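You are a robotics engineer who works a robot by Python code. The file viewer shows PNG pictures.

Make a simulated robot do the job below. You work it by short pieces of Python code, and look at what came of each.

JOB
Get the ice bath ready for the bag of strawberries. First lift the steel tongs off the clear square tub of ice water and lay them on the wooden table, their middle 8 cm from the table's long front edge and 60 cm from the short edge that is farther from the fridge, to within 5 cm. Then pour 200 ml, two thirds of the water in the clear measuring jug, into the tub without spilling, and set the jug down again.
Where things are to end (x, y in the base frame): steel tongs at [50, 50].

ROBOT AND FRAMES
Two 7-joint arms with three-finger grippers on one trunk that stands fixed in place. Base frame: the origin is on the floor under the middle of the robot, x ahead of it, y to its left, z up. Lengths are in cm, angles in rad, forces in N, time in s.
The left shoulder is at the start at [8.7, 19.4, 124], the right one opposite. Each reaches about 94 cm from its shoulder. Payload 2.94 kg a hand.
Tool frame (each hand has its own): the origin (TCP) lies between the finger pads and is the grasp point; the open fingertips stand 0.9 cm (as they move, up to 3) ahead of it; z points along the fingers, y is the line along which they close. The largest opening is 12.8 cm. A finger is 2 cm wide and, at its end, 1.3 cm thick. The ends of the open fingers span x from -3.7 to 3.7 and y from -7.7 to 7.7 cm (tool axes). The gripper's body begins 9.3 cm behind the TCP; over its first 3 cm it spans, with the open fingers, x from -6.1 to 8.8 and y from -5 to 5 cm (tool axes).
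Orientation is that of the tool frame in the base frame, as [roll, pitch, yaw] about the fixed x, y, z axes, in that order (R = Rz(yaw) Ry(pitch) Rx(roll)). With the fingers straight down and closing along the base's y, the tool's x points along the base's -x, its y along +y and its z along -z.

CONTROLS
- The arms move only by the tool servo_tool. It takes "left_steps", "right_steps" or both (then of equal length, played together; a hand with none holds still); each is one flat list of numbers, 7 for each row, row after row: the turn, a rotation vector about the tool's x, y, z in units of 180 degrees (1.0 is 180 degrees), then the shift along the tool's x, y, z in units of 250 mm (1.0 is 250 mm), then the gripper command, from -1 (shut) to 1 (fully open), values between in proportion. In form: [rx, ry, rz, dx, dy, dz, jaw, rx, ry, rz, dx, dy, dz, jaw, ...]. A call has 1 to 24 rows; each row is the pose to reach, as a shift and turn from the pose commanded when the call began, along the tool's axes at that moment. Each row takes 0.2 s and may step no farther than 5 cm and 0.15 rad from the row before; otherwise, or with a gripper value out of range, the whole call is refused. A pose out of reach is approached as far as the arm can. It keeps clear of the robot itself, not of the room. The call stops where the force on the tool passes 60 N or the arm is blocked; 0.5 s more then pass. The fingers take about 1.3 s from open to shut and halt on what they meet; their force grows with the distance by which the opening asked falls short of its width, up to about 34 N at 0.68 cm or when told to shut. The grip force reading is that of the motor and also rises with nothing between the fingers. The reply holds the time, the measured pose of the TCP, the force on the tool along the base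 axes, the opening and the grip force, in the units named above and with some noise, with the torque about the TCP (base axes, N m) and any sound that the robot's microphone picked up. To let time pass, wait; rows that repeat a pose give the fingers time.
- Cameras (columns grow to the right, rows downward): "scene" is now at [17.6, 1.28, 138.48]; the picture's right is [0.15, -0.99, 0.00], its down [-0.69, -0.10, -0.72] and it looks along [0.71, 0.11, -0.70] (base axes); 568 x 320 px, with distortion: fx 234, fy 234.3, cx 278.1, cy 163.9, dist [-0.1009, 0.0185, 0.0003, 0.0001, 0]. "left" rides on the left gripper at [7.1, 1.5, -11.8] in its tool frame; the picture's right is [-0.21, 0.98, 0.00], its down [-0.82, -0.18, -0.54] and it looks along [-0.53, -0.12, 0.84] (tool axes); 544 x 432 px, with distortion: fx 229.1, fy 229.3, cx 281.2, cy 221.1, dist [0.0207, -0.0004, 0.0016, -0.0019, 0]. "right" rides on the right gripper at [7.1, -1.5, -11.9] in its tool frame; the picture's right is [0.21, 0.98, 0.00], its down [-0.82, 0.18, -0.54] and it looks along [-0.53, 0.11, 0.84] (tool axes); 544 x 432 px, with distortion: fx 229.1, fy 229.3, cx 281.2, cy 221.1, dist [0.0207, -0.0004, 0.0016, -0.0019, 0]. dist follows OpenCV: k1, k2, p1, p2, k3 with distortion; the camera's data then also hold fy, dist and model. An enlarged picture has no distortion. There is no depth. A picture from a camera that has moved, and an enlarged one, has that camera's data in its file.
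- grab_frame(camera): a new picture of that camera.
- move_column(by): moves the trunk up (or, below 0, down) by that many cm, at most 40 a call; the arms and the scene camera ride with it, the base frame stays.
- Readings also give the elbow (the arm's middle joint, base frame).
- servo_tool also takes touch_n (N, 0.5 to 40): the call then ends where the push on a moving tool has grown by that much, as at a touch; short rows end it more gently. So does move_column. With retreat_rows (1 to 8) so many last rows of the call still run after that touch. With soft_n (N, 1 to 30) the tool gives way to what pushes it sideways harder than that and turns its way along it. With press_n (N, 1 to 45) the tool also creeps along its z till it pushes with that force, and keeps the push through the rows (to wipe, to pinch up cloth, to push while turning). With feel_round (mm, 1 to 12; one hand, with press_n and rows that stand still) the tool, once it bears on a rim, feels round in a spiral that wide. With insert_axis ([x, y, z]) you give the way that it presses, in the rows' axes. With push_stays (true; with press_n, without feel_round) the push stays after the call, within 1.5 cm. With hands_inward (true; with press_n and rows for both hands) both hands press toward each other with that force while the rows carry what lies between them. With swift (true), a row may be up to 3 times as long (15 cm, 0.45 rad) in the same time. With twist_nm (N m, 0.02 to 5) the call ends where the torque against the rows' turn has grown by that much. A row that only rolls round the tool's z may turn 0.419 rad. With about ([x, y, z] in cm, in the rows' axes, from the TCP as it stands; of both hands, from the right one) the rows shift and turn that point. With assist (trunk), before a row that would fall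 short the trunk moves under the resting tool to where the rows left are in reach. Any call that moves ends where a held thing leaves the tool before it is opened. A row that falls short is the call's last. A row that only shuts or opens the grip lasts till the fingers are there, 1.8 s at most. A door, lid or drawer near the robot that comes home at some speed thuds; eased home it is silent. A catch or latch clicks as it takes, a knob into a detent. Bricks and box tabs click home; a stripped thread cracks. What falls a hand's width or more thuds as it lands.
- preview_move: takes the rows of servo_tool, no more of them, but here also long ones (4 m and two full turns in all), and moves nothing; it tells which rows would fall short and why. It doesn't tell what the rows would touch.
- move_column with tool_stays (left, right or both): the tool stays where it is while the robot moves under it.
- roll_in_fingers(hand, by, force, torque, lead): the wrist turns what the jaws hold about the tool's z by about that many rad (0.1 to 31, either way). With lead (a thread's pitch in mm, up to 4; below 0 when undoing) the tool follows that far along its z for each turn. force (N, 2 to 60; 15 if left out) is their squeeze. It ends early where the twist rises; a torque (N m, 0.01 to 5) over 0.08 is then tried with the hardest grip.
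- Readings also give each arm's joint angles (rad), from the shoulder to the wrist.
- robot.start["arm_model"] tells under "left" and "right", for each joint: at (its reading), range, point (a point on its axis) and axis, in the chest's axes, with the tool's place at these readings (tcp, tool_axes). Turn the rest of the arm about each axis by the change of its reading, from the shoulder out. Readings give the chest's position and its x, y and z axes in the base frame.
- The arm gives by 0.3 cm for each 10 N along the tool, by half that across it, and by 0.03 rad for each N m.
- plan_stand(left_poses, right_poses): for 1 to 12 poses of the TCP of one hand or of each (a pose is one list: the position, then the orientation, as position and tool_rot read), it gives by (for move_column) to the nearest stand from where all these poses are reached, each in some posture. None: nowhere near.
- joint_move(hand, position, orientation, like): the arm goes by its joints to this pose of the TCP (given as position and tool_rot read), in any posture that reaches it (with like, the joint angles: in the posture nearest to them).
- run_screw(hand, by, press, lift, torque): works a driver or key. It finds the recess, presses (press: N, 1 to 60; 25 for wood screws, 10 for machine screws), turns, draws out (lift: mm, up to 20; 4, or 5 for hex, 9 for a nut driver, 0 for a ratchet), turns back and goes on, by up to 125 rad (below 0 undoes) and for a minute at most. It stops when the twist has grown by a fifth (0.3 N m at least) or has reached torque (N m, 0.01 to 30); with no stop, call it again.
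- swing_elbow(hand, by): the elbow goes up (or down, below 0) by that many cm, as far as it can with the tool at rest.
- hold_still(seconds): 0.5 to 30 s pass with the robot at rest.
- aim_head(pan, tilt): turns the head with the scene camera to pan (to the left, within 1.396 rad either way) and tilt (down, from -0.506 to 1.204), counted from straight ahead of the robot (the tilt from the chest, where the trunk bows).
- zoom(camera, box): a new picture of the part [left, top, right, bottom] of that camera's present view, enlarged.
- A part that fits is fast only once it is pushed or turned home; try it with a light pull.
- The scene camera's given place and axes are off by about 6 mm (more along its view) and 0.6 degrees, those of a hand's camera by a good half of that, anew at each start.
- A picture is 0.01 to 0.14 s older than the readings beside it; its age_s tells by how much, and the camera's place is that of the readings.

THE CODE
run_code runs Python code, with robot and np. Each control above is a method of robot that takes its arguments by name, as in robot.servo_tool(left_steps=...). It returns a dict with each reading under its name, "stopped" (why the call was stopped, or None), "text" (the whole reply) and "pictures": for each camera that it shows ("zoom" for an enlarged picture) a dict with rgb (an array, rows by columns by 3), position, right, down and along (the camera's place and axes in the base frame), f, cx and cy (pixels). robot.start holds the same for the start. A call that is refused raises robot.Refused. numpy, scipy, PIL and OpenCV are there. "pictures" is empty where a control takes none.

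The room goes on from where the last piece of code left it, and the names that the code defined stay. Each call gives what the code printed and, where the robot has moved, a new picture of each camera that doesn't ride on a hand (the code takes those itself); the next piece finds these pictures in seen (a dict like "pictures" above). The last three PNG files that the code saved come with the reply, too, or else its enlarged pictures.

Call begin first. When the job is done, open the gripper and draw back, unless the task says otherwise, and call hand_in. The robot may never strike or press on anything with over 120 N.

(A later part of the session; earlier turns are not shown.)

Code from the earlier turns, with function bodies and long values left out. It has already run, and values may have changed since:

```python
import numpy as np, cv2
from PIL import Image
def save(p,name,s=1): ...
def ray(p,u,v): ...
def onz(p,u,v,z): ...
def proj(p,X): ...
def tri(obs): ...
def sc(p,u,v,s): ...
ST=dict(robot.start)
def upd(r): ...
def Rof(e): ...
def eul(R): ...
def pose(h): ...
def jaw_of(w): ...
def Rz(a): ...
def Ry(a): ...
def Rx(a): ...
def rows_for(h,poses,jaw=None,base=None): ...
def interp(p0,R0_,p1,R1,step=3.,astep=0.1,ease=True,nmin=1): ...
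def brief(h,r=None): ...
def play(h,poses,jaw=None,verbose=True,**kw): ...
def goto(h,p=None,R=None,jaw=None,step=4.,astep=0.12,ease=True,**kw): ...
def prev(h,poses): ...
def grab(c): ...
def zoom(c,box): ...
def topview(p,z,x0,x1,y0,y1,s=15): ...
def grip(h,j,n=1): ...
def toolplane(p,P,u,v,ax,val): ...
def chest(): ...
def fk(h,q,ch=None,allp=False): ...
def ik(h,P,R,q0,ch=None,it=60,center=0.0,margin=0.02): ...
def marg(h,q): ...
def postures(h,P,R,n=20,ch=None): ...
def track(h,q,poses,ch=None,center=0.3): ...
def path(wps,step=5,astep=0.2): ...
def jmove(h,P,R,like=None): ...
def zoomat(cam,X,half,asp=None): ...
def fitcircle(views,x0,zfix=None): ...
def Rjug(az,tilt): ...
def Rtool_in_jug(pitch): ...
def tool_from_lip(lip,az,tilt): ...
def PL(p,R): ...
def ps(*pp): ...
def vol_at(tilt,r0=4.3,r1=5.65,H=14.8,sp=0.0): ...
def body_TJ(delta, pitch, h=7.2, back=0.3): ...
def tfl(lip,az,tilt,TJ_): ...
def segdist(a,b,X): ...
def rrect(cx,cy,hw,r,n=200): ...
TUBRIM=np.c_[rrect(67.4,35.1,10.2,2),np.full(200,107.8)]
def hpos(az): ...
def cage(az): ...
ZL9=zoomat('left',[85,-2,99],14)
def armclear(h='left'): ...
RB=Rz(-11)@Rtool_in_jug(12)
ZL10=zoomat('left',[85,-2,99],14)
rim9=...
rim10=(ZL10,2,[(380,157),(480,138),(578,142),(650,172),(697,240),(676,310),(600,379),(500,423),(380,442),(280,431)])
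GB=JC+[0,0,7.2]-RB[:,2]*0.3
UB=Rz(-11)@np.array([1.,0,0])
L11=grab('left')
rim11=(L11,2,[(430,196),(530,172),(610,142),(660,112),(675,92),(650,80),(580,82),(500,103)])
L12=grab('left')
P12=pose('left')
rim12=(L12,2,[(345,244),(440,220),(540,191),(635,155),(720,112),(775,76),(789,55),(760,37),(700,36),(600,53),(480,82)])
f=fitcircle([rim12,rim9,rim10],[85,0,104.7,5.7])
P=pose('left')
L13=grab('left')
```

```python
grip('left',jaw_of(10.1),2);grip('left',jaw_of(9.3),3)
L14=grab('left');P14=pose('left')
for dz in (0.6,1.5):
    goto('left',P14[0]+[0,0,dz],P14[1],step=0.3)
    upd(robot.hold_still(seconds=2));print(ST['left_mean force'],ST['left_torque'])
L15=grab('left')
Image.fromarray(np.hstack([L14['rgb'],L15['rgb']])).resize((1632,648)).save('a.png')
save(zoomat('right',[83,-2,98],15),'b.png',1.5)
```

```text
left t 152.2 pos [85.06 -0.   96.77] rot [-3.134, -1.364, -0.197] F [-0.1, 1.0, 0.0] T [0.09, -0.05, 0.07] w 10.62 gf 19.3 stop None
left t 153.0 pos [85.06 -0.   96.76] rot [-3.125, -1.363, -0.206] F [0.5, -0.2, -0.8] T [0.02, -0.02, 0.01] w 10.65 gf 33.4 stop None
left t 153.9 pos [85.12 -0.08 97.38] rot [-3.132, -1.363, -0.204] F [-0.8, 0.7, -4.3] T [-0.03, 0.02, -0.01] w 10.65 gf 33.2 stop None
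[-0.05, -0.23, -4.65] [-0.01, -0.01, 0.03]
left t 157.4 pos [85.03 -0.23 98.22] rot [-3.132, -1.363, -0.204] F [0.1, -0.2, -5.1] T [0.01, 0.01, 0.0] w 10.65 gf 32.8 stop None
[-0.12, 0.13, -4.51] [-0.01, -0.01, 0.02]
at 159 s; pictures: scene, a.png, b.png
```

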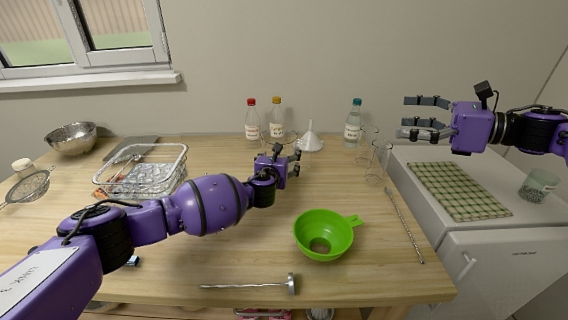

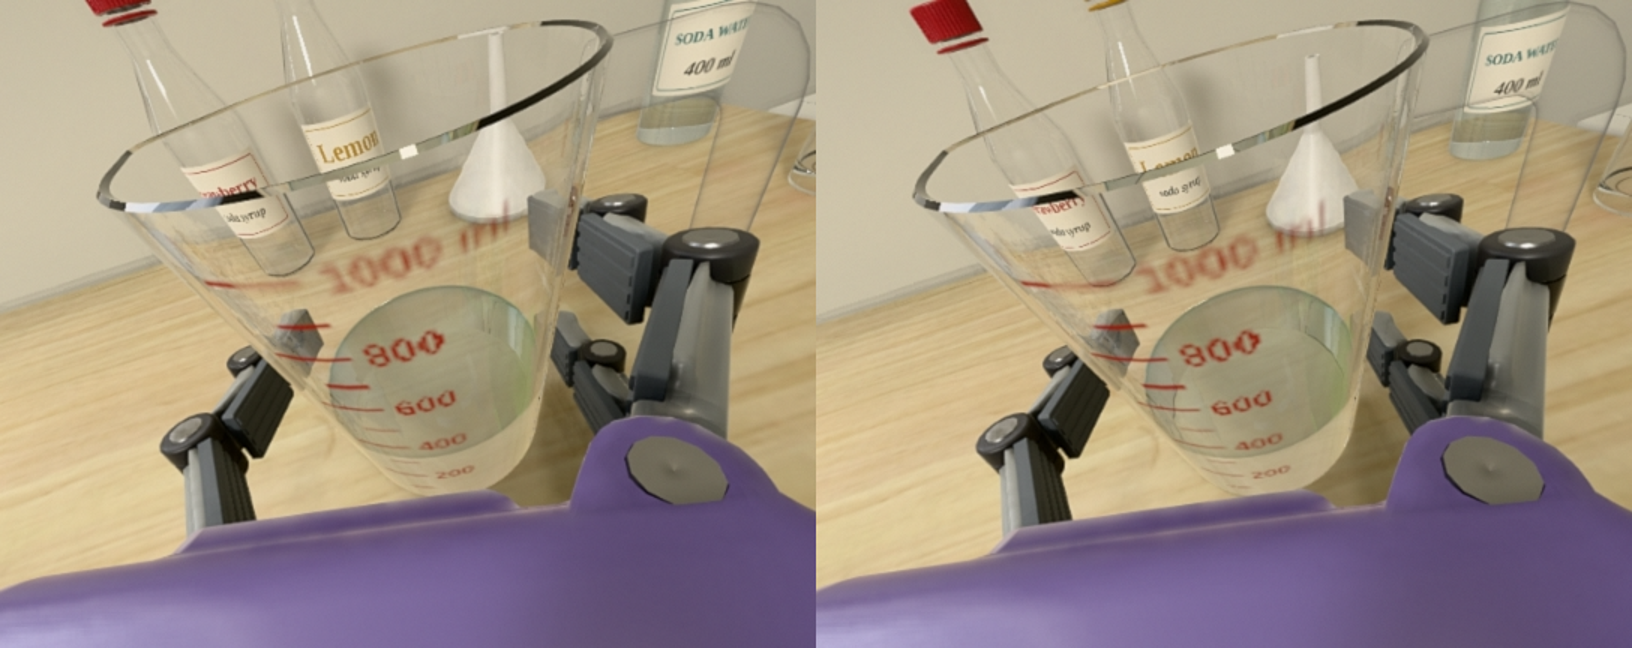

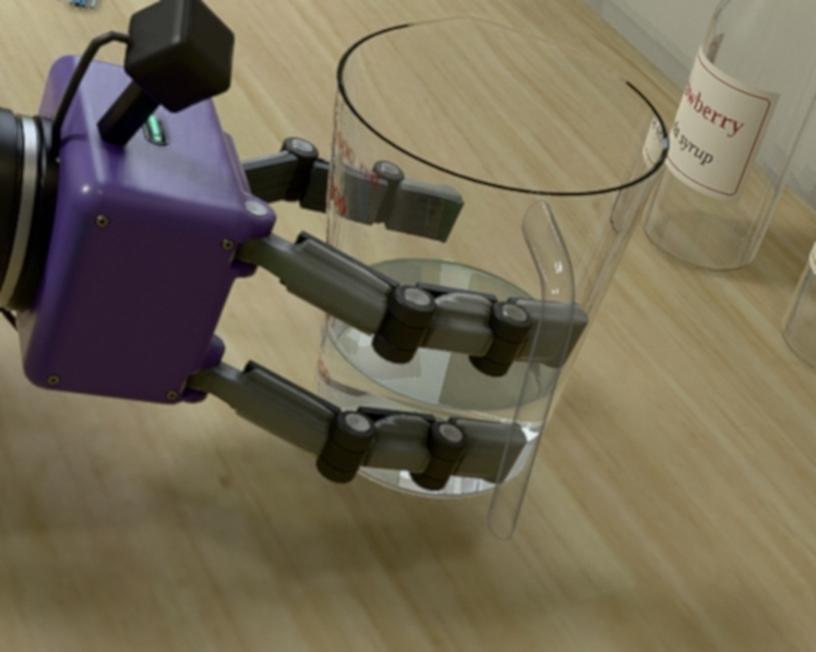

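```python
goto('left',P14[0]+[0,0,8],P14[1],step=1.5);armclear()
def weigh(s=30):
    upd(robot.hold_still(seconds=s));return -ST['left_mean force'][2]
W0=[weigh(),weigh()];print('W0',W0)
JC=np.array([85.1,-0.13,89.6]);SAZ=73.5
TJB=(Rz(SAZ).T@(P14[0]-JC),Rz(SAZ).T@P14[1]);print(TJB)
LIP=np.array([6.35,0,15.1])
def vol(h,r0=4.25,r1=5.55,H=14.4):
    r=r0+(r1-r0)*h/H;return np.pi*h/3*(r0*r0+r0*r+r*r)
print([(h,round(vol(h))) for h in (1.7,3.3,4.8,6.2,8.6,10.8,13.0)])
for t in range(54,78,2):print(t,round(vol_at(t,4.25,5.55,14.4)),round(vol_at(t,4.25,5.55,14.4,0.7)))
# point clouds (jug frame / tool frame)
ang=np.linspace(0,2*np.pi,36,endpoint=False)
JUGP=np.array([[(4.5+1.25*h/15.1)*np.cos(a),(4.5+1.25*h/15.1)*np.sin(a),h] for h in np.linspace(0,15.1,16) for a in ang]+[[-11,0,h] for h in np.linspace(4,15,8)]+[list(LIP)])
HANDP=np.array([[x,y,z] for x in(-1.2,1.2) for y,z in[(-6.7,2),(-6.9,0),(-7.7,-1.4),(-7.8,-3),(-8.1,-5),(-7,-7),(-5.5,-9)]]+[[x,y,z] for x in(-3.9,0,3.9) for y,z in[(6.7,2),(7.7,-1.4),(8.1,-5),(5.5,-9)]]+[[x,y,z] for x in(-6.1,-3,0,3,6,9) for y in(-5,0,5) for z in(-9.3,-12,-15)]+[[5*np.cos(a),5*np.sin(a),z] for a in ang[::3] for z in(-18,-21,-24,-27)])
def clear_tub(P,R):
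    Rj=R@TJB[1].T;oj=P-Rj@TJB[0]
    X=np.vstack([JUGP@Rj.T+oj,HANDP@R.T+P])
    dx=np.maximum(np.abs(X[:,0]-67.4)-10.2,0);dy=np.maximum(np.abs(X[:,1]-35.1)-10.2,0);dz=X[:,2]-107.9
    d=np.where((dx+dy)>0,np.sqrt(dx**2+dy**2+np.maximum(dz,0)**2),dz)
    return d.min()
PAZ=85
for t in (0,20,30,40,45,50,55,60,65,70,75):
    z=next(z for z in np.arange(108,130,0.1) if clear_tub(*tfl([67.2,33.5,z],PAZ,t,TJB))>1.6);print(t,round(z,1))
```

```text
left t 161.0 pos [ 85.09   0.07 104.82] rot [-3.132, -1.362, -0.195] F [1.0, 0.1, -3.9] T [-0.01, 0.04, 0.04] w 10.65 gf 32.7 stop None
q [1.538, 0.721, -1.182, 1.414, -0.093, -0.82, -1.618] elbow [41.73, 30.9, 114.28] tub 10.9 fun 15.9
W0 [4.46, 4.54]
(array([0.11, 0.08, 7.16]), array([[ 0.02, -1.  ,  0.1 ],
       [-0.21, -0.1 , -0.97],
       [ 0.98, -0.  , -0.21]]))
[(1.7, 100), (3.3, 201), (4.8, 301), (6.2, 400), (8.6, 583), (10.8, 764), (13.0, 960)]
54 473 401
56 434 359
58 392 317
60 351 276
62 311 237
64 272 200
66 234 165
68 198 132
70 165 102
72 133 75
74 103 51
76 76 31
0 124.7
20 123.1
30 121.6
40 118.1
45 116.7
50 116.2
55 115.6
60 115.0
65 114.4
70 113.8
75 113.1
at 221 s; pictures: scene
```

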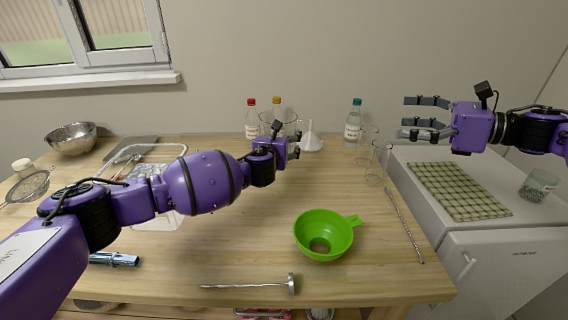

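```python
def lipz(t): return float(np.interp(t,[0,20,30,40,45,50,55,60,65,70,75,80],[126.5,124.2,122.3,119.2,117.6,116.6,115.8,115.1,114.5,113.9,113.3,112.8]))
LX,LY=67.2,33.5
def pour_pose(t): return tfl([LX,LY,lipz(t)],PAZ,t,TJB)
A=(np.array([80,3,119.]),P14[1])
prev('left',[A,pour_pose(0),pour_pose(30),pour_pose(55),pour_pose(65),pour_pose(77)])
pth=path([pose('left'),A,pour_pose(0)])+[pour_pose(t) for t in range(5,78,5)]
print('min clear',min(clear_tub(*x) for x in pth))
goto('left',*A,step=2);armclear()
goto('left',*pour_pose(0),step=2);armclear()
upd(robot.aim_head(pan=0.5,tilt=0.45))
```

```text
every row is in reach
min clear 1.7001510248252742
left t 223.9 pos [ 80.06   2.89 118.9 ] rot [-3.133, -1.362, -0.194] F [0.2, -0.5, -4.6] T [0.02, -0.01, 0.03] w 10.59 gf 32.8 stop None
q [1.691, 0.956, -1.138, 1.754, 0.211, -1.004, -1.756] elbow [41.02, 36.94, 122.79] tub 18.4 fun 28.9
left t 228.3 pos [ 66.57  27.43 118.82] rot [-3.118, -1.36, -0.017] F [0.5, 0.4, -4.2] T [0.04, 0.03, 0.02] w 10.59 gf 32.6 stop None
q [1.368, 1.658, -1.012, 2.262, 0.175, -0.962, -1.504] elbow [22.26, 52.97, 129.58] tub 21.3 fun 41.9
at 230 s; pictures: scene
```

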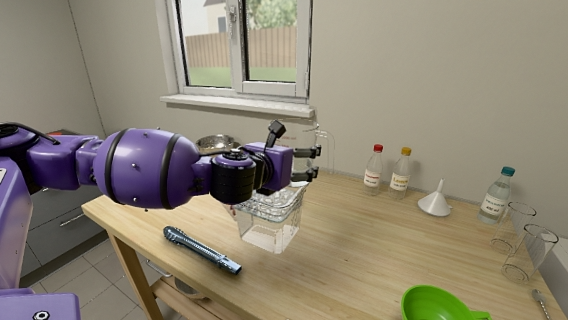

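```python
L16=grab('left')
goto('right',[68,-12,112],Rz(65)@Rtool_in_jug(0),step=3)
def tilt_to(t0,t1,rate,ease=True,hold=0):
    n=max(2,int(np.ceil(abs(t1-t0)/rate/0.2)))
    s=np.arange(1,n+1)/n
    if ease:s=3*s**2-2*s**3
    return play('left',[pour_pose(t0+(t1-t0)*a) for a in s]+[pour_pose(t1)]*hold)
tilt_to(0,45,10);armclear()
L17=grab('left')
Image.fromarray(np.hstack([L16['rgb'],L17['rgb']])).resize((1632,648)).save('a.png')
save(zoomat('right',[66,30,112],24),'b.png',1.8)
save(zoomat('scene',[66,30,112],28),'c.png',2)
```

```text
right t 232.0 pos [ 67.93 -12.16 112.13] rot [0.396, -1.566, -2.401] F [0.2, -0.1, 0.4] T [0.0, 0.0, -0.02] w 12.79 gf 0.0 stop None
left t 236.9 pos [ 66.13  23.47 116.27] rot [1.861, -0.752, 1.207] F [0.4, 0.3, -4.7] T [0.04, -0.01, 0.03] w 10.59 gf 32.3 stop None
q [1.215, 1.616, -0.899, 2.258, 0.103, -0.81, -0.737] elbow [22.25, 53.11, 127.25] tub 19.4 fun 40.3
at 237 s; pictures: scene, a.png, b.png, c.png
```

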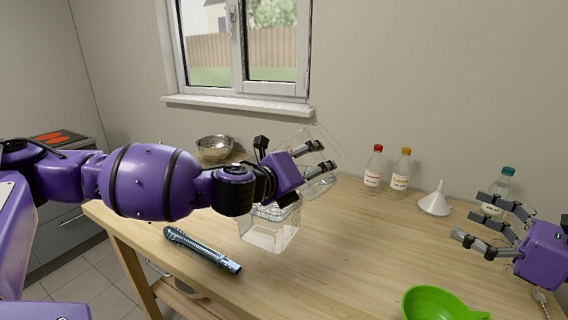

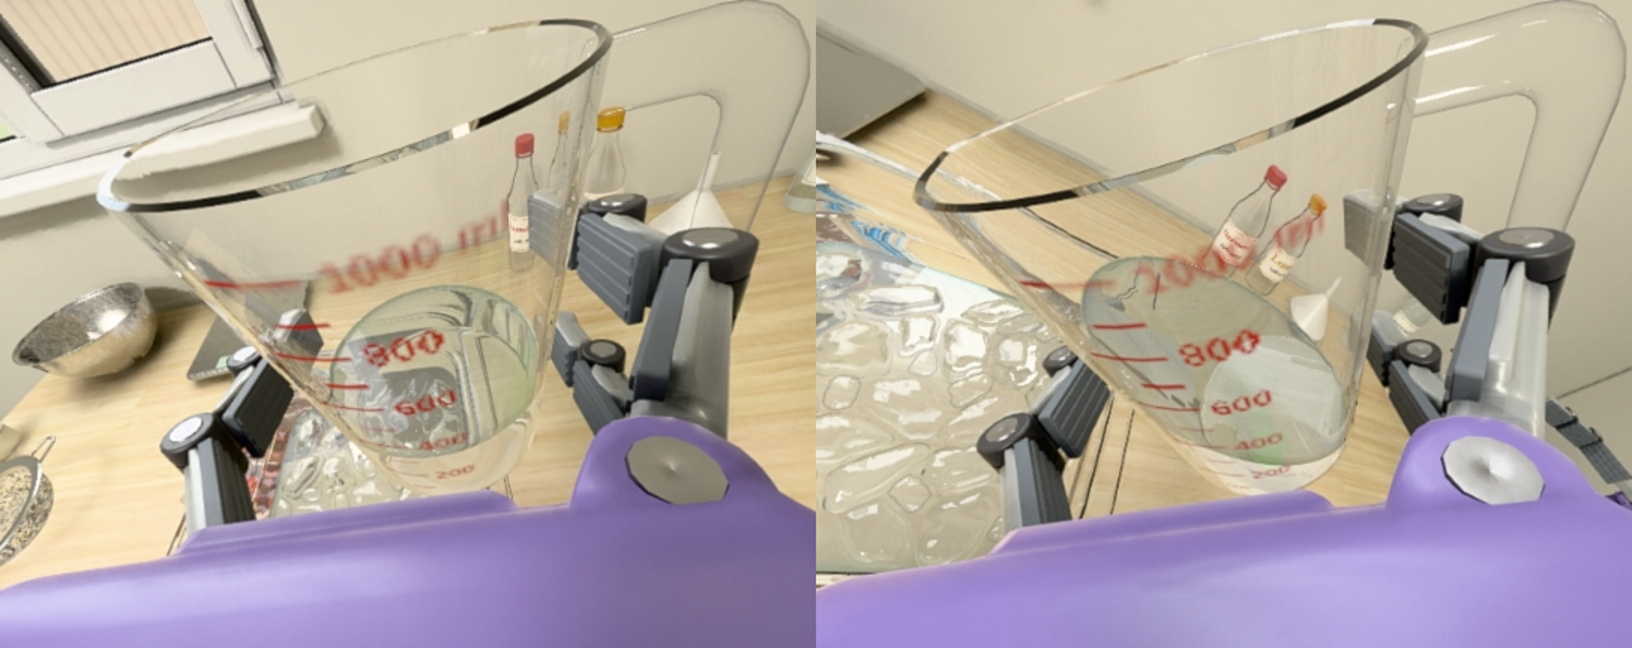

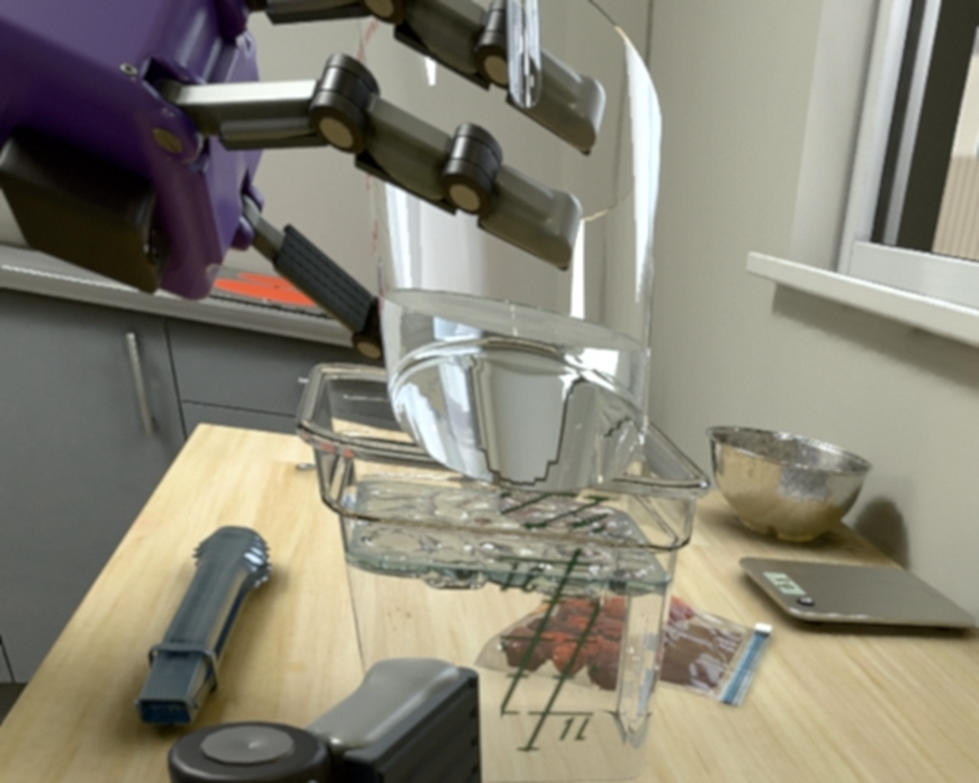

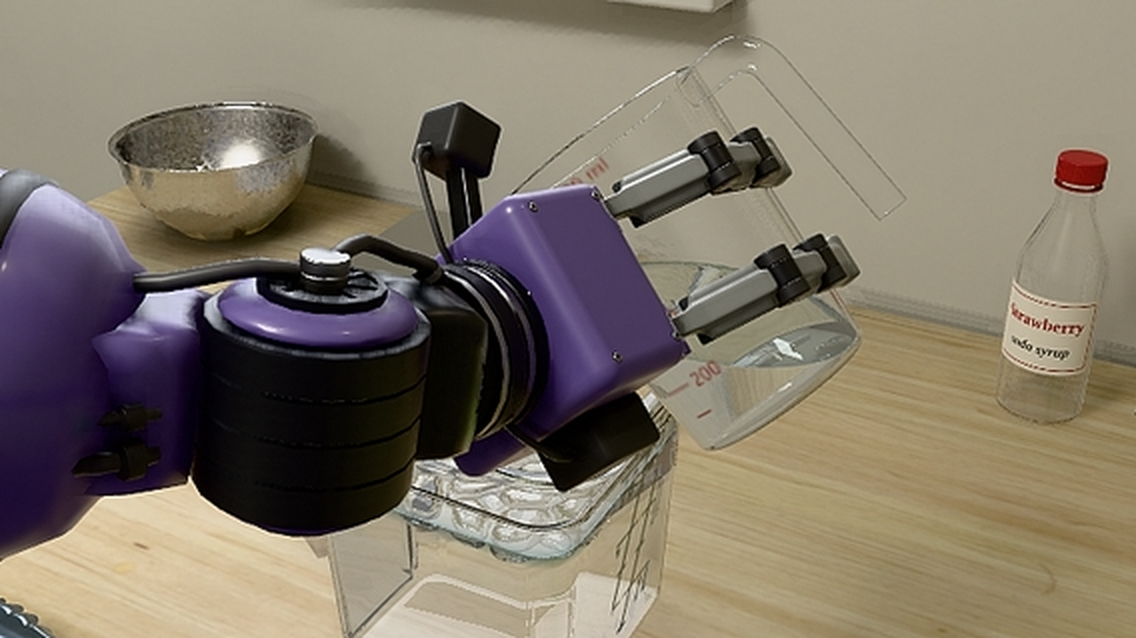

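```python
tilt_to(45,55,4)
def jugpose():
    P,R=pose('left');Rj=R@TJB[1].T;return P-Rj@TJB[0],Rj
def overlay(p,s=2):
    im=cv2.resize(np.asarray(p['rgb']).astype(np.uint8),None,fx=s,fy=s,interpolation=cv2.INTER_CUBIC)
    o,Rj=jugpose();lip=o+Rj@LIP
    def draw(X,c):
        X=np.atleast_2d(X);d=X-p['position'];ok=(d@p['along'])/np.linalg.norm(d,axis=1)>0.45
        if ok.any():
            for u,v in proj(p,X[ok]):cv2.circle(im,(int((u+.5)*s),int((v+.5)*s)),2,c,-1)
    draw(TUBRIM[::3],(0,0,255));draw(np.array([[5.7*np.cos(a),5.7*np.sin(a),15.1] for a in ang])@Rj.T+o,(0,255,0))
    draw(np.array([[lip[0],lip[1],z] for z in np.arange(101.5,lip[2]+.01,0.5)]),(255,0,255));draw(lip,(255,0,0))
    return im
o,Rj=jugpose();print('lip',o+Rj@LIP,'tilt',np.degrees(np.arccos(Rj[2,2])))
L18=grab('left');Image.fromarray(overlay(L18)).save('a.png')
Image.fromarray(overlay(zoomat('right',[66,30,112],24),1.8)).save('b.png')
```

```text
left t 240.0 pos [ 66.35  23.47 116.34] rot [1.813, -0.576, 1.233] F [0.0, 0.2, -5.0] T [0.06, -0.01, 0.01] w 10.59 gf 32.3 stop None
lip [ 67.3   33.51 115.76] tilt 55.13388128595145
at 240 s; pictures: scene, a.png, b.png
```

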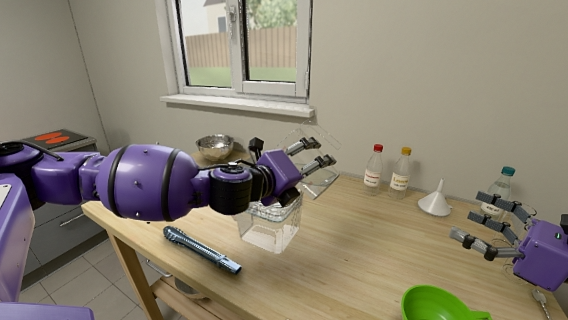

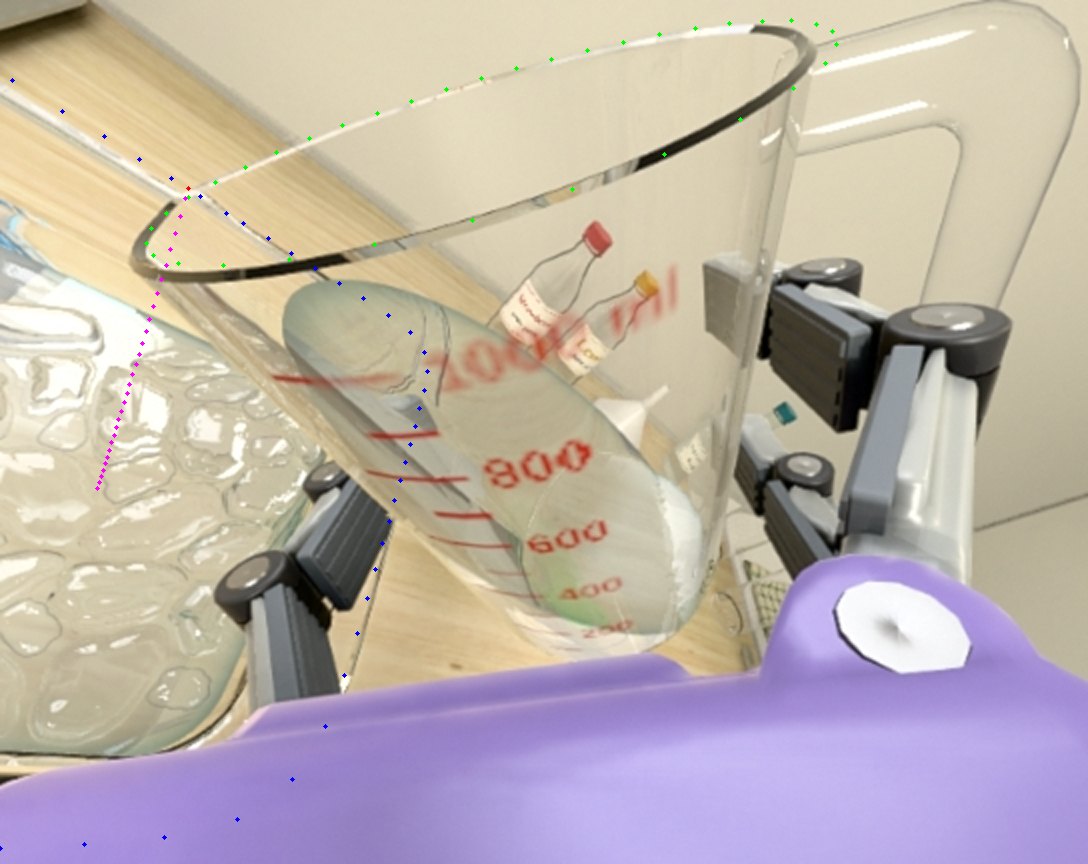

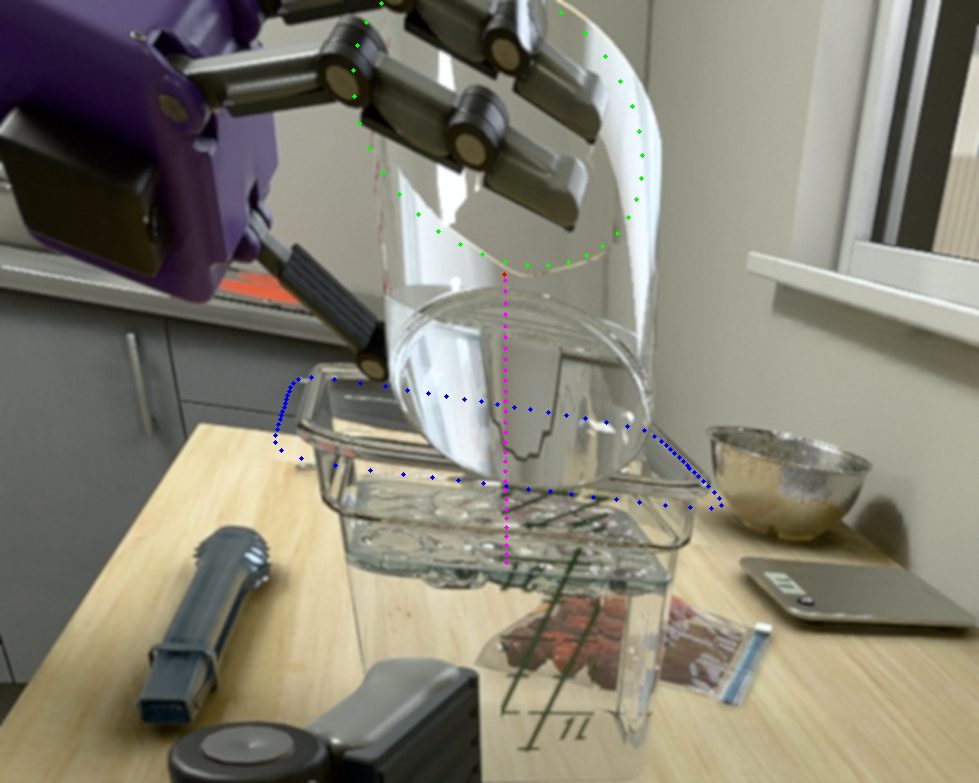

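```python
tilt_to(55,67,2.6,ease=False)
pics=[grab('left')];zr=zoomat('right',[67,33,109],16)
for k in range(3):
    upd(robot.hold_still(seconds=1));print(ST['time_s'],ST['left_mean force'],ST.get('sound'));pics.append(grab('left'))
Image.fromarray(np.vstack([np.hstack([p['rgb'] for p in pics[:2]]),np.hstack([p['rgb'] for p in pics[2:]])])).resize((1360,1080)).save('a.png')
save(zr,'b.png',1.5)
w=[weigh(10),weigh(30)];print(w,'poured',[(4.50-x)/9.81*1000 for x in w])
L19=grab('left');save(L19,'c.png',2)
o,Rj=jugpose();print('lip',o+Rj@LIP,'tilt',np.degrees(np.arccos(Rj[2,2])))
```

```text
left t 244.9 pos [ 66.35  23.92 116.99] rot [1.751, -0.374, 1.259] F [0.6, 0.5, -4.2] T [0.0, -0.04, 0.02] w 10.59 gf 32.4 stop None
246.1 [-0.11, 0.3, -3.88] None
247.2 [-0.1, -0.21, -4.04] None
248.2 [-0.04, 0.17, -3.91] None
[3.59, 3.51] poured [92.7624872579001, 100.91743119266057]
lip [ 67.25  33.58 114.37] tilt 66.98712911763347
at 289 s; pictures: scene, a.png, b.png, c.png
```

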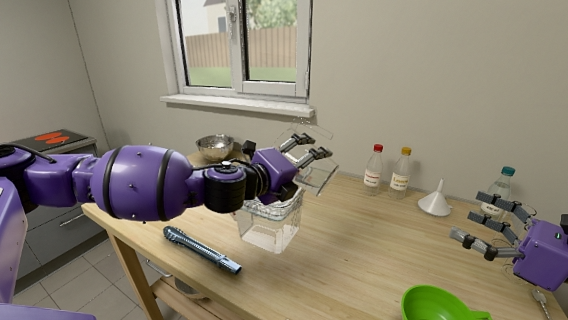

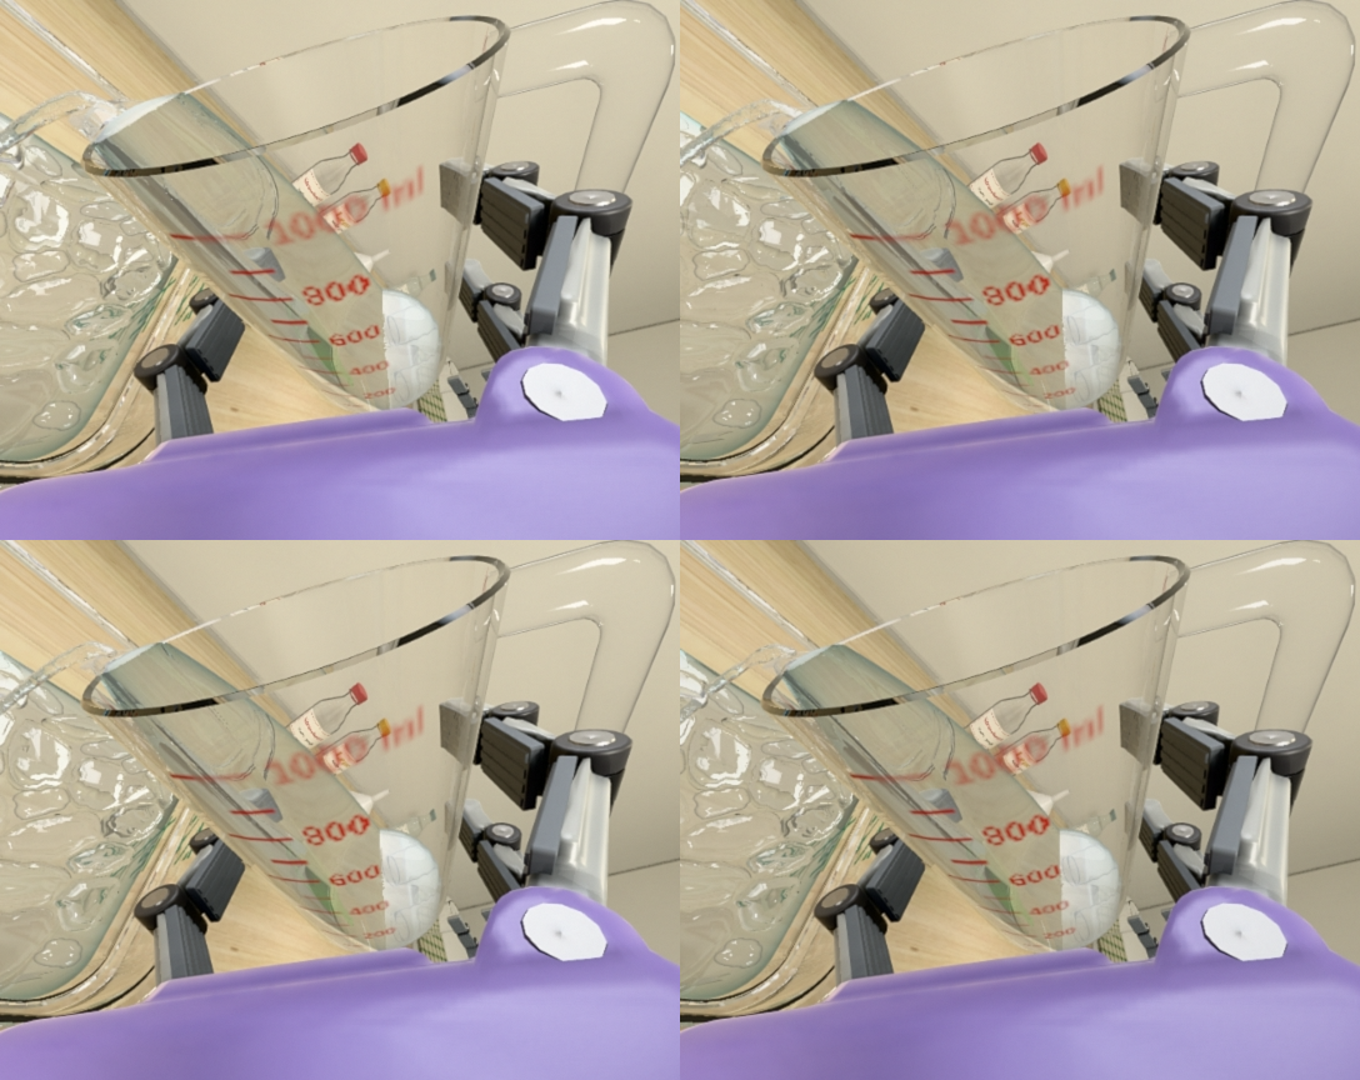

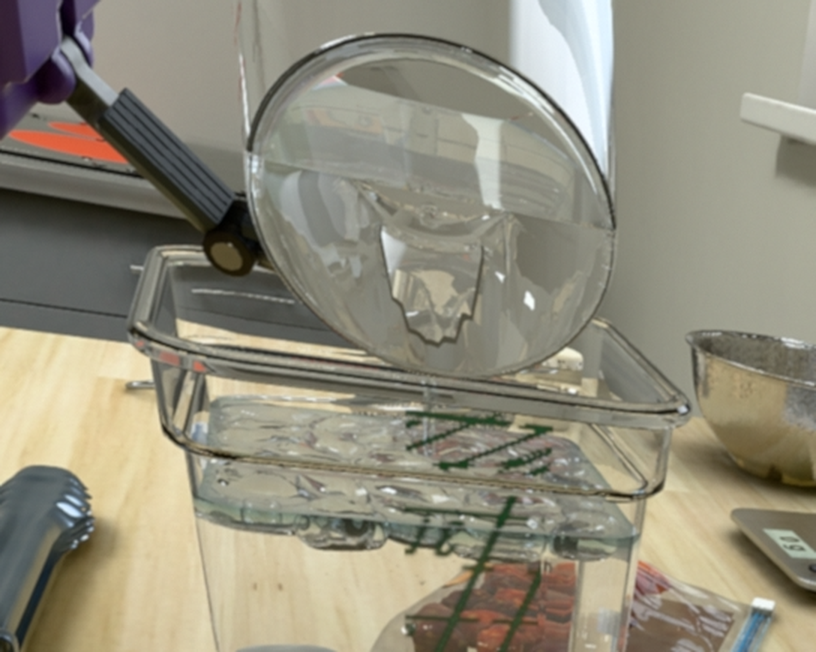

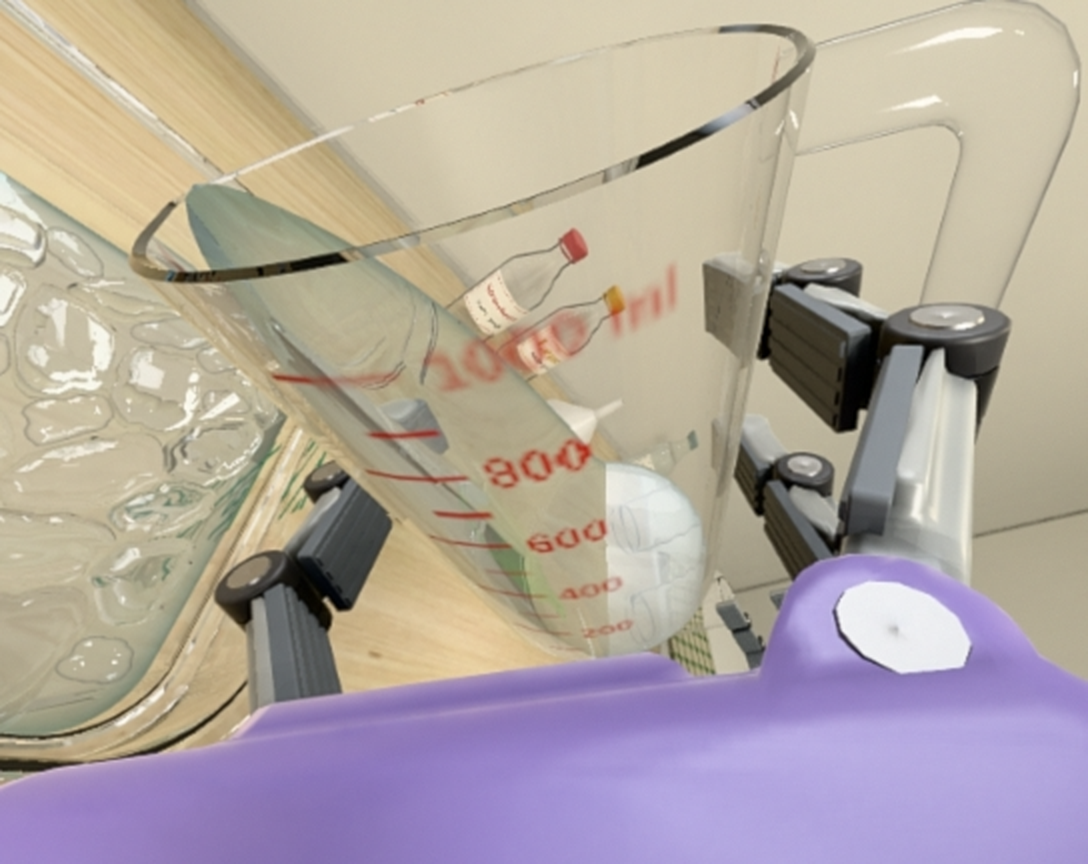

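```python
p=pics[0]
for u,v in [(70,100),(30,122),(2,140)]:
    o_,d_=ray(p,u/1.25,v/1.25);print(o_+d_*(67.6-o_[0])/d_[0])
from scipy.optimize import brentq
rem=300-99
sp=brentq(lambda s:vol_at(67,4.25,5.55,14.4,s)-rem,-1,1);print(sp,[(t,round(vol_at(t,4.25,5.55,14.4,sp))) for t in (72,72.5,73,73.5,74)])
LY=32.8
print(min(clear_tub(*pour_pose(t)) for t in (60,65,67,70,73,75)))
play('left',interp(*pose('left'),*pour_pose(66.8),step=0.2))
tilt_to(66.8,72.7,1.5,ease=False)
a=grab('left')
upd(robot.hold_still(seconds=20))
b=grab('left')
Image.fromarray(np.hstack([a['rgb'],b['rgb']])).resize((1632,648)).save('a.png')
w=[weigh(30),weigh(30)];print(w,'poured',[(4.50-x)/9.81*1000 for x in w])
o,Rj=jugpose();print('lip',o+Rj@LIP,'tilt',np.degrees(np.arccos(Rj[2,2])))
```

```text
[ 67.6   34.87 113.39]
[ 67.6   35.36 111.5 ]
[ 67.6   35.71 109.94]
0.14271762882513347 [(72, 119), (72.5, 112), (73, 105), (73.5, 98), (74, 91)]
1.7001510248252742
left t 290.9 pos [ 66.15  23.02 116.71] rot [1.753, -0.376, 1.259] F [0.2, 0.2, -3.6] T [-0.02, -0.03, 0.0] w 10.59 gf 32.6 stop None
left t 295.2 pos [ 66.37  23.29 117.39] rot [1.735, -0.278, 1.267] F [0.1, -0.8, -2.8] T [0.02, 0.03, -0.02] w 10.59 gf 32.0 stop None
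[2.56, 2.58] poured [197.75739041794085, 195.71865443425074]
lip [ 67.24  32.7  113.81] tilt 72.6918632110271
at 375 s; pictures: scene, a.png
```

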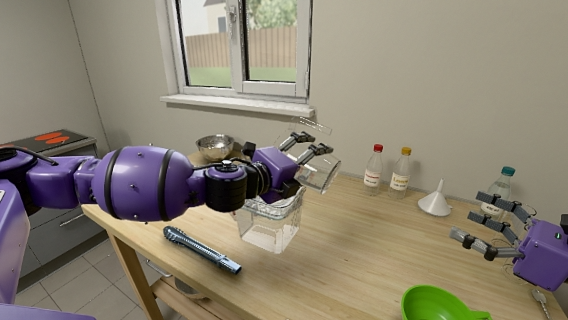

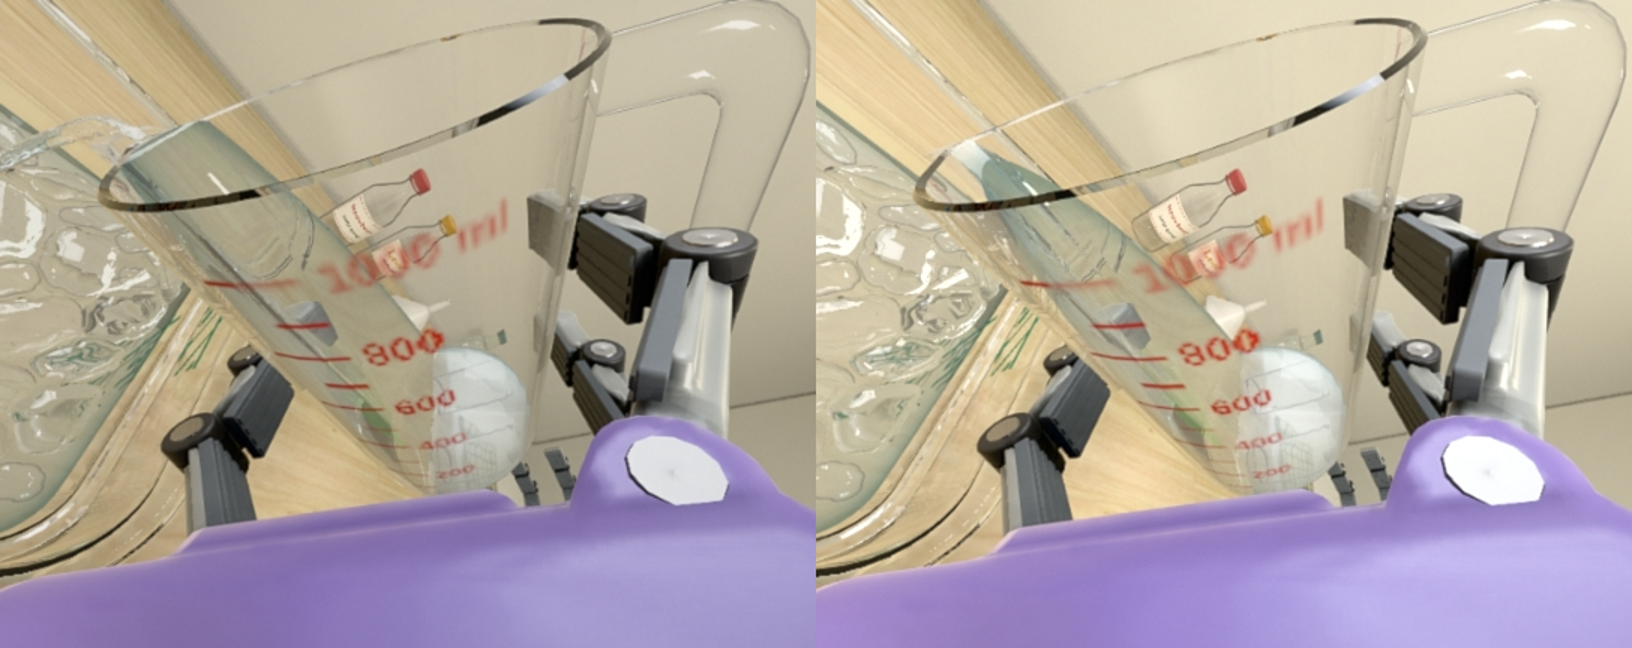

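```python
tilt_to(72.7,50,8);upd(robot.hold_still(seconds=2));tilt_to(50,0,14)
w=[weigh(30),weigh(30),weigh(30)];print(w,'poured',[(4.50-x)/9.81*1000 for x in w])
o,Rj=jugpose();print('tilt',np.degrees(np.arccos(Rj[2,2])))
save(grab('left'),'a.png',1.5)
save(zoomat('right',o+[0,0,4],9),'b.png',2)
save(zoomat('scene',o+[0,0,4],12),'c.png',2)
```

```text
left t 378.3 pos [ 66.28  22.84 116.2 ] rot [1.836, -0.664, 1.221] F [-0.2, -0.2, -2.6] T [0.04, 0.01, 0.02] w 10.59 gf 31.3 stop None
left t 384.2 pos [ 66.54  26.63 118.6 ] rot [-3.123, -1.359, -0.003] F [0.7, -0.2, -3.1] T [0.06, 0.02, 0.03] w 10.59 gf 31.8 stop None
[2.6, 2.56, 2.56] poured [193.67991845056062, 197.75739041794085, 197.75739041794085]
tilt 0.29383537373060115
at 474 s; pictures: scene, a.png, b.png, c.png
```

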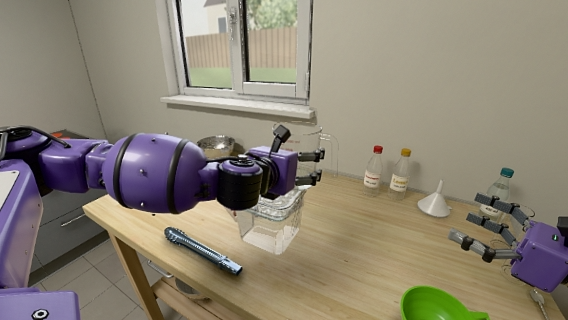

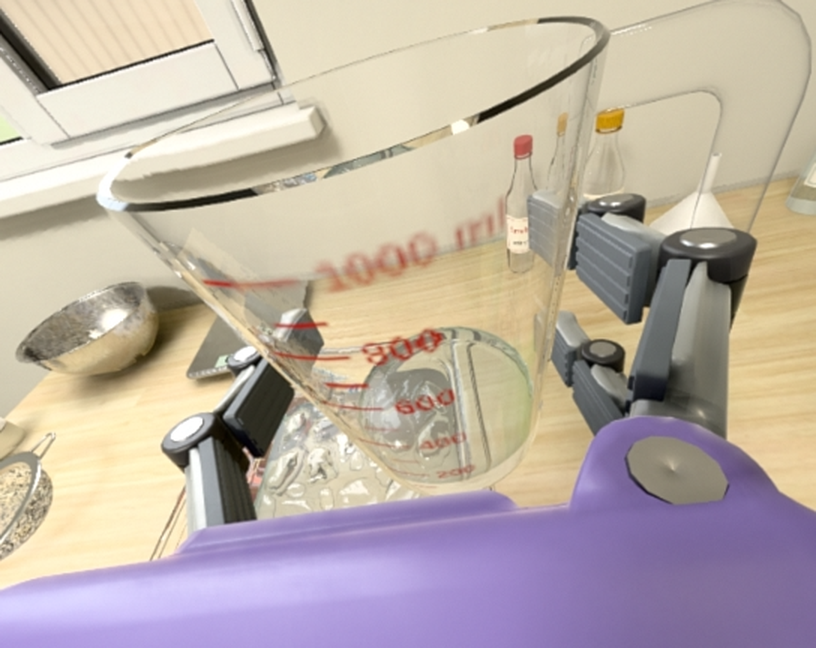

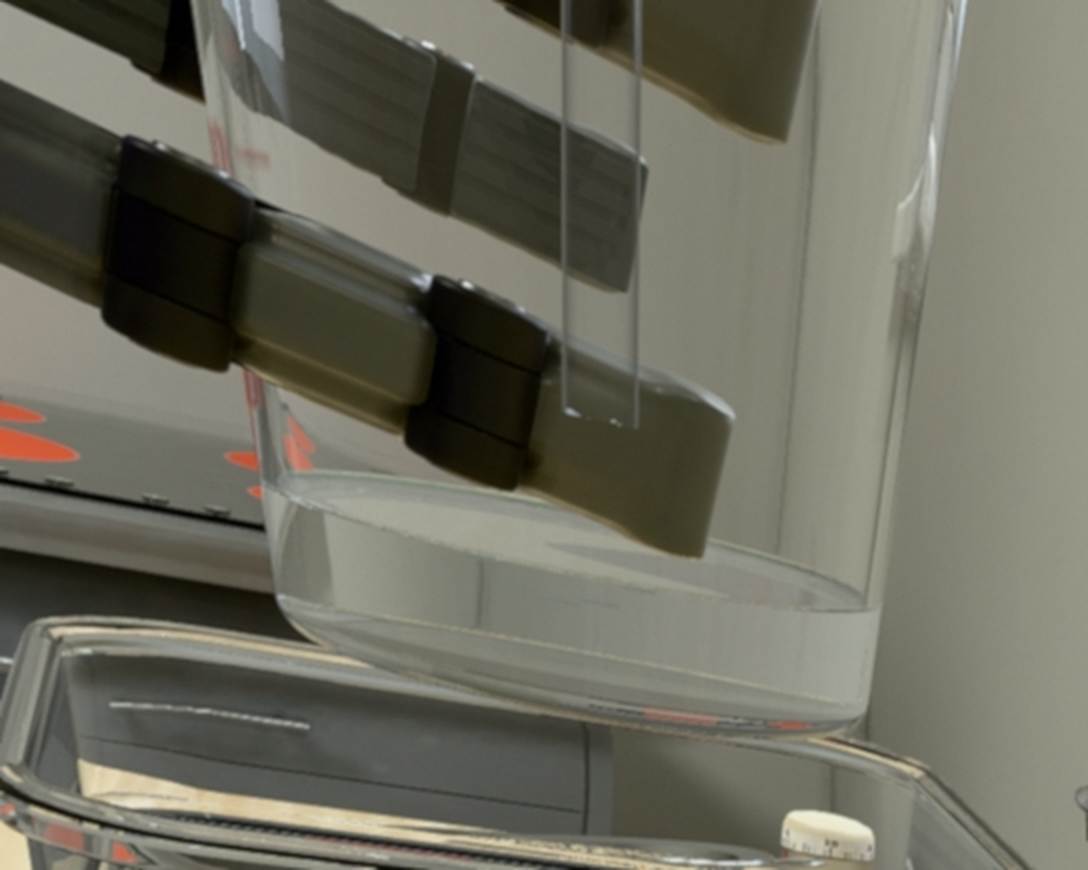

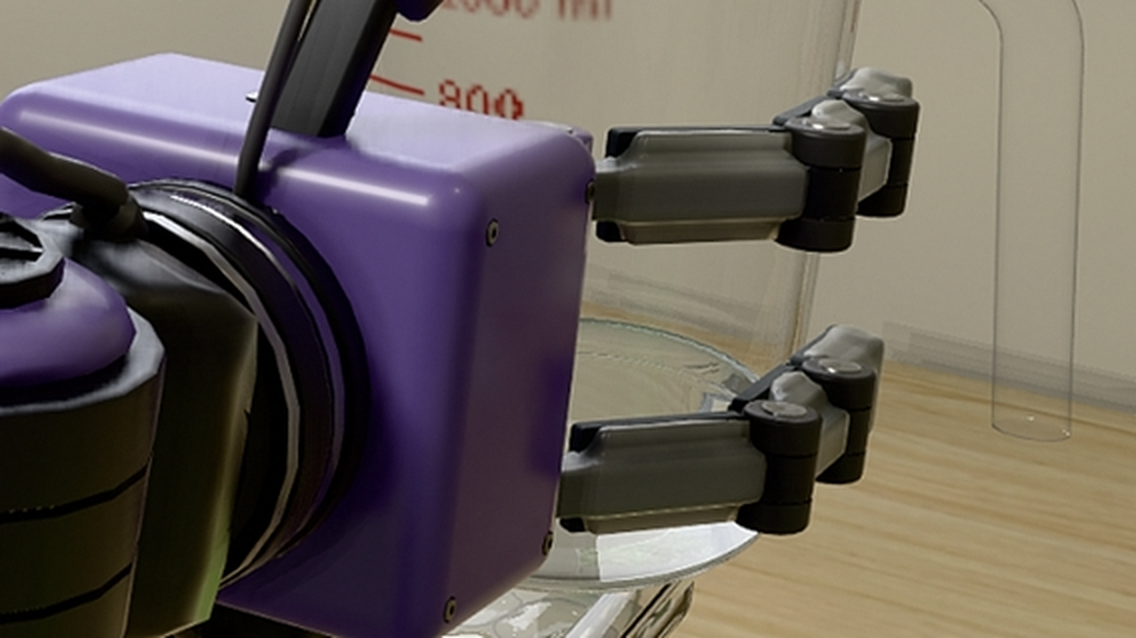

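```python
goto('right',[64,-28,120],Rz(58)@Rtool_in_jug(8),step=3)
upd(robot.aim_head(pan=0.1,tilt=0.6))
goto('left',*A,step=2);armclear()
SP=P14[0]+[0.2,0.3,0]
goto('left',SP+[0,0,8],P14[1],step=2);armclear()
goto('left',SP+[0,0,1.5],P14[1],step=1.5,touch_n=6);armclear()
save(zoomat('right',[83,-2,98],15),'b.png',1.5)
```

```text
right t 476.5 pos [ 63.98 -28.04 119.91] rot [-3.14, -1.427, 1.005] F [-0.3, -0.3, -0.3] T [-0.01, 0.02, -0.01] w 12.79 gf 0.0 stop None
left t 482.2 pos [ 79.88   3.13 119.03] rot [-3.119, -1.361, -0.213] F [0.6, 0.1, -3.2] T [0.03, 0.01, 0.01] w 10.59 gf 31.0 stop None
q [1.66, 0.949, -1.141, 1.742, 0.197, -0.981, -1.754] elbow [40.51, 36.71, 123.38] tub 18.8 fun 29.3
left t 485.0 pos [ 85.26   0.19 104.52] rot [-3.12, -1.357, -0.214] F [0.6, 0.0, -2.0] T [0.01, 0.01, -0.03] w 10.59 gf 30.8 stop None
q [1.506, 0.698, -1.18, 1.367, -0.115, -0.778, -1.611] elbow [41.21, 30.4, 114.59] tub 11.0 fun 16.1
left t 488.2 pos [85.26  0.2  98.25] rot [3.138, -1.368, -0.177] F [1.2, -0.7, -3.7] T [-0.01, 0.0, 0.03] w 10.59 gf 30.6 stop None
q [1.415, 0.618, -1.168, 1.253, -0.293, -0.724, -1.506] elbow [40.34, 28.85, 110.77] tub 11.2 fun 11.5
at 488 s; pictures: scene, b.png
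```

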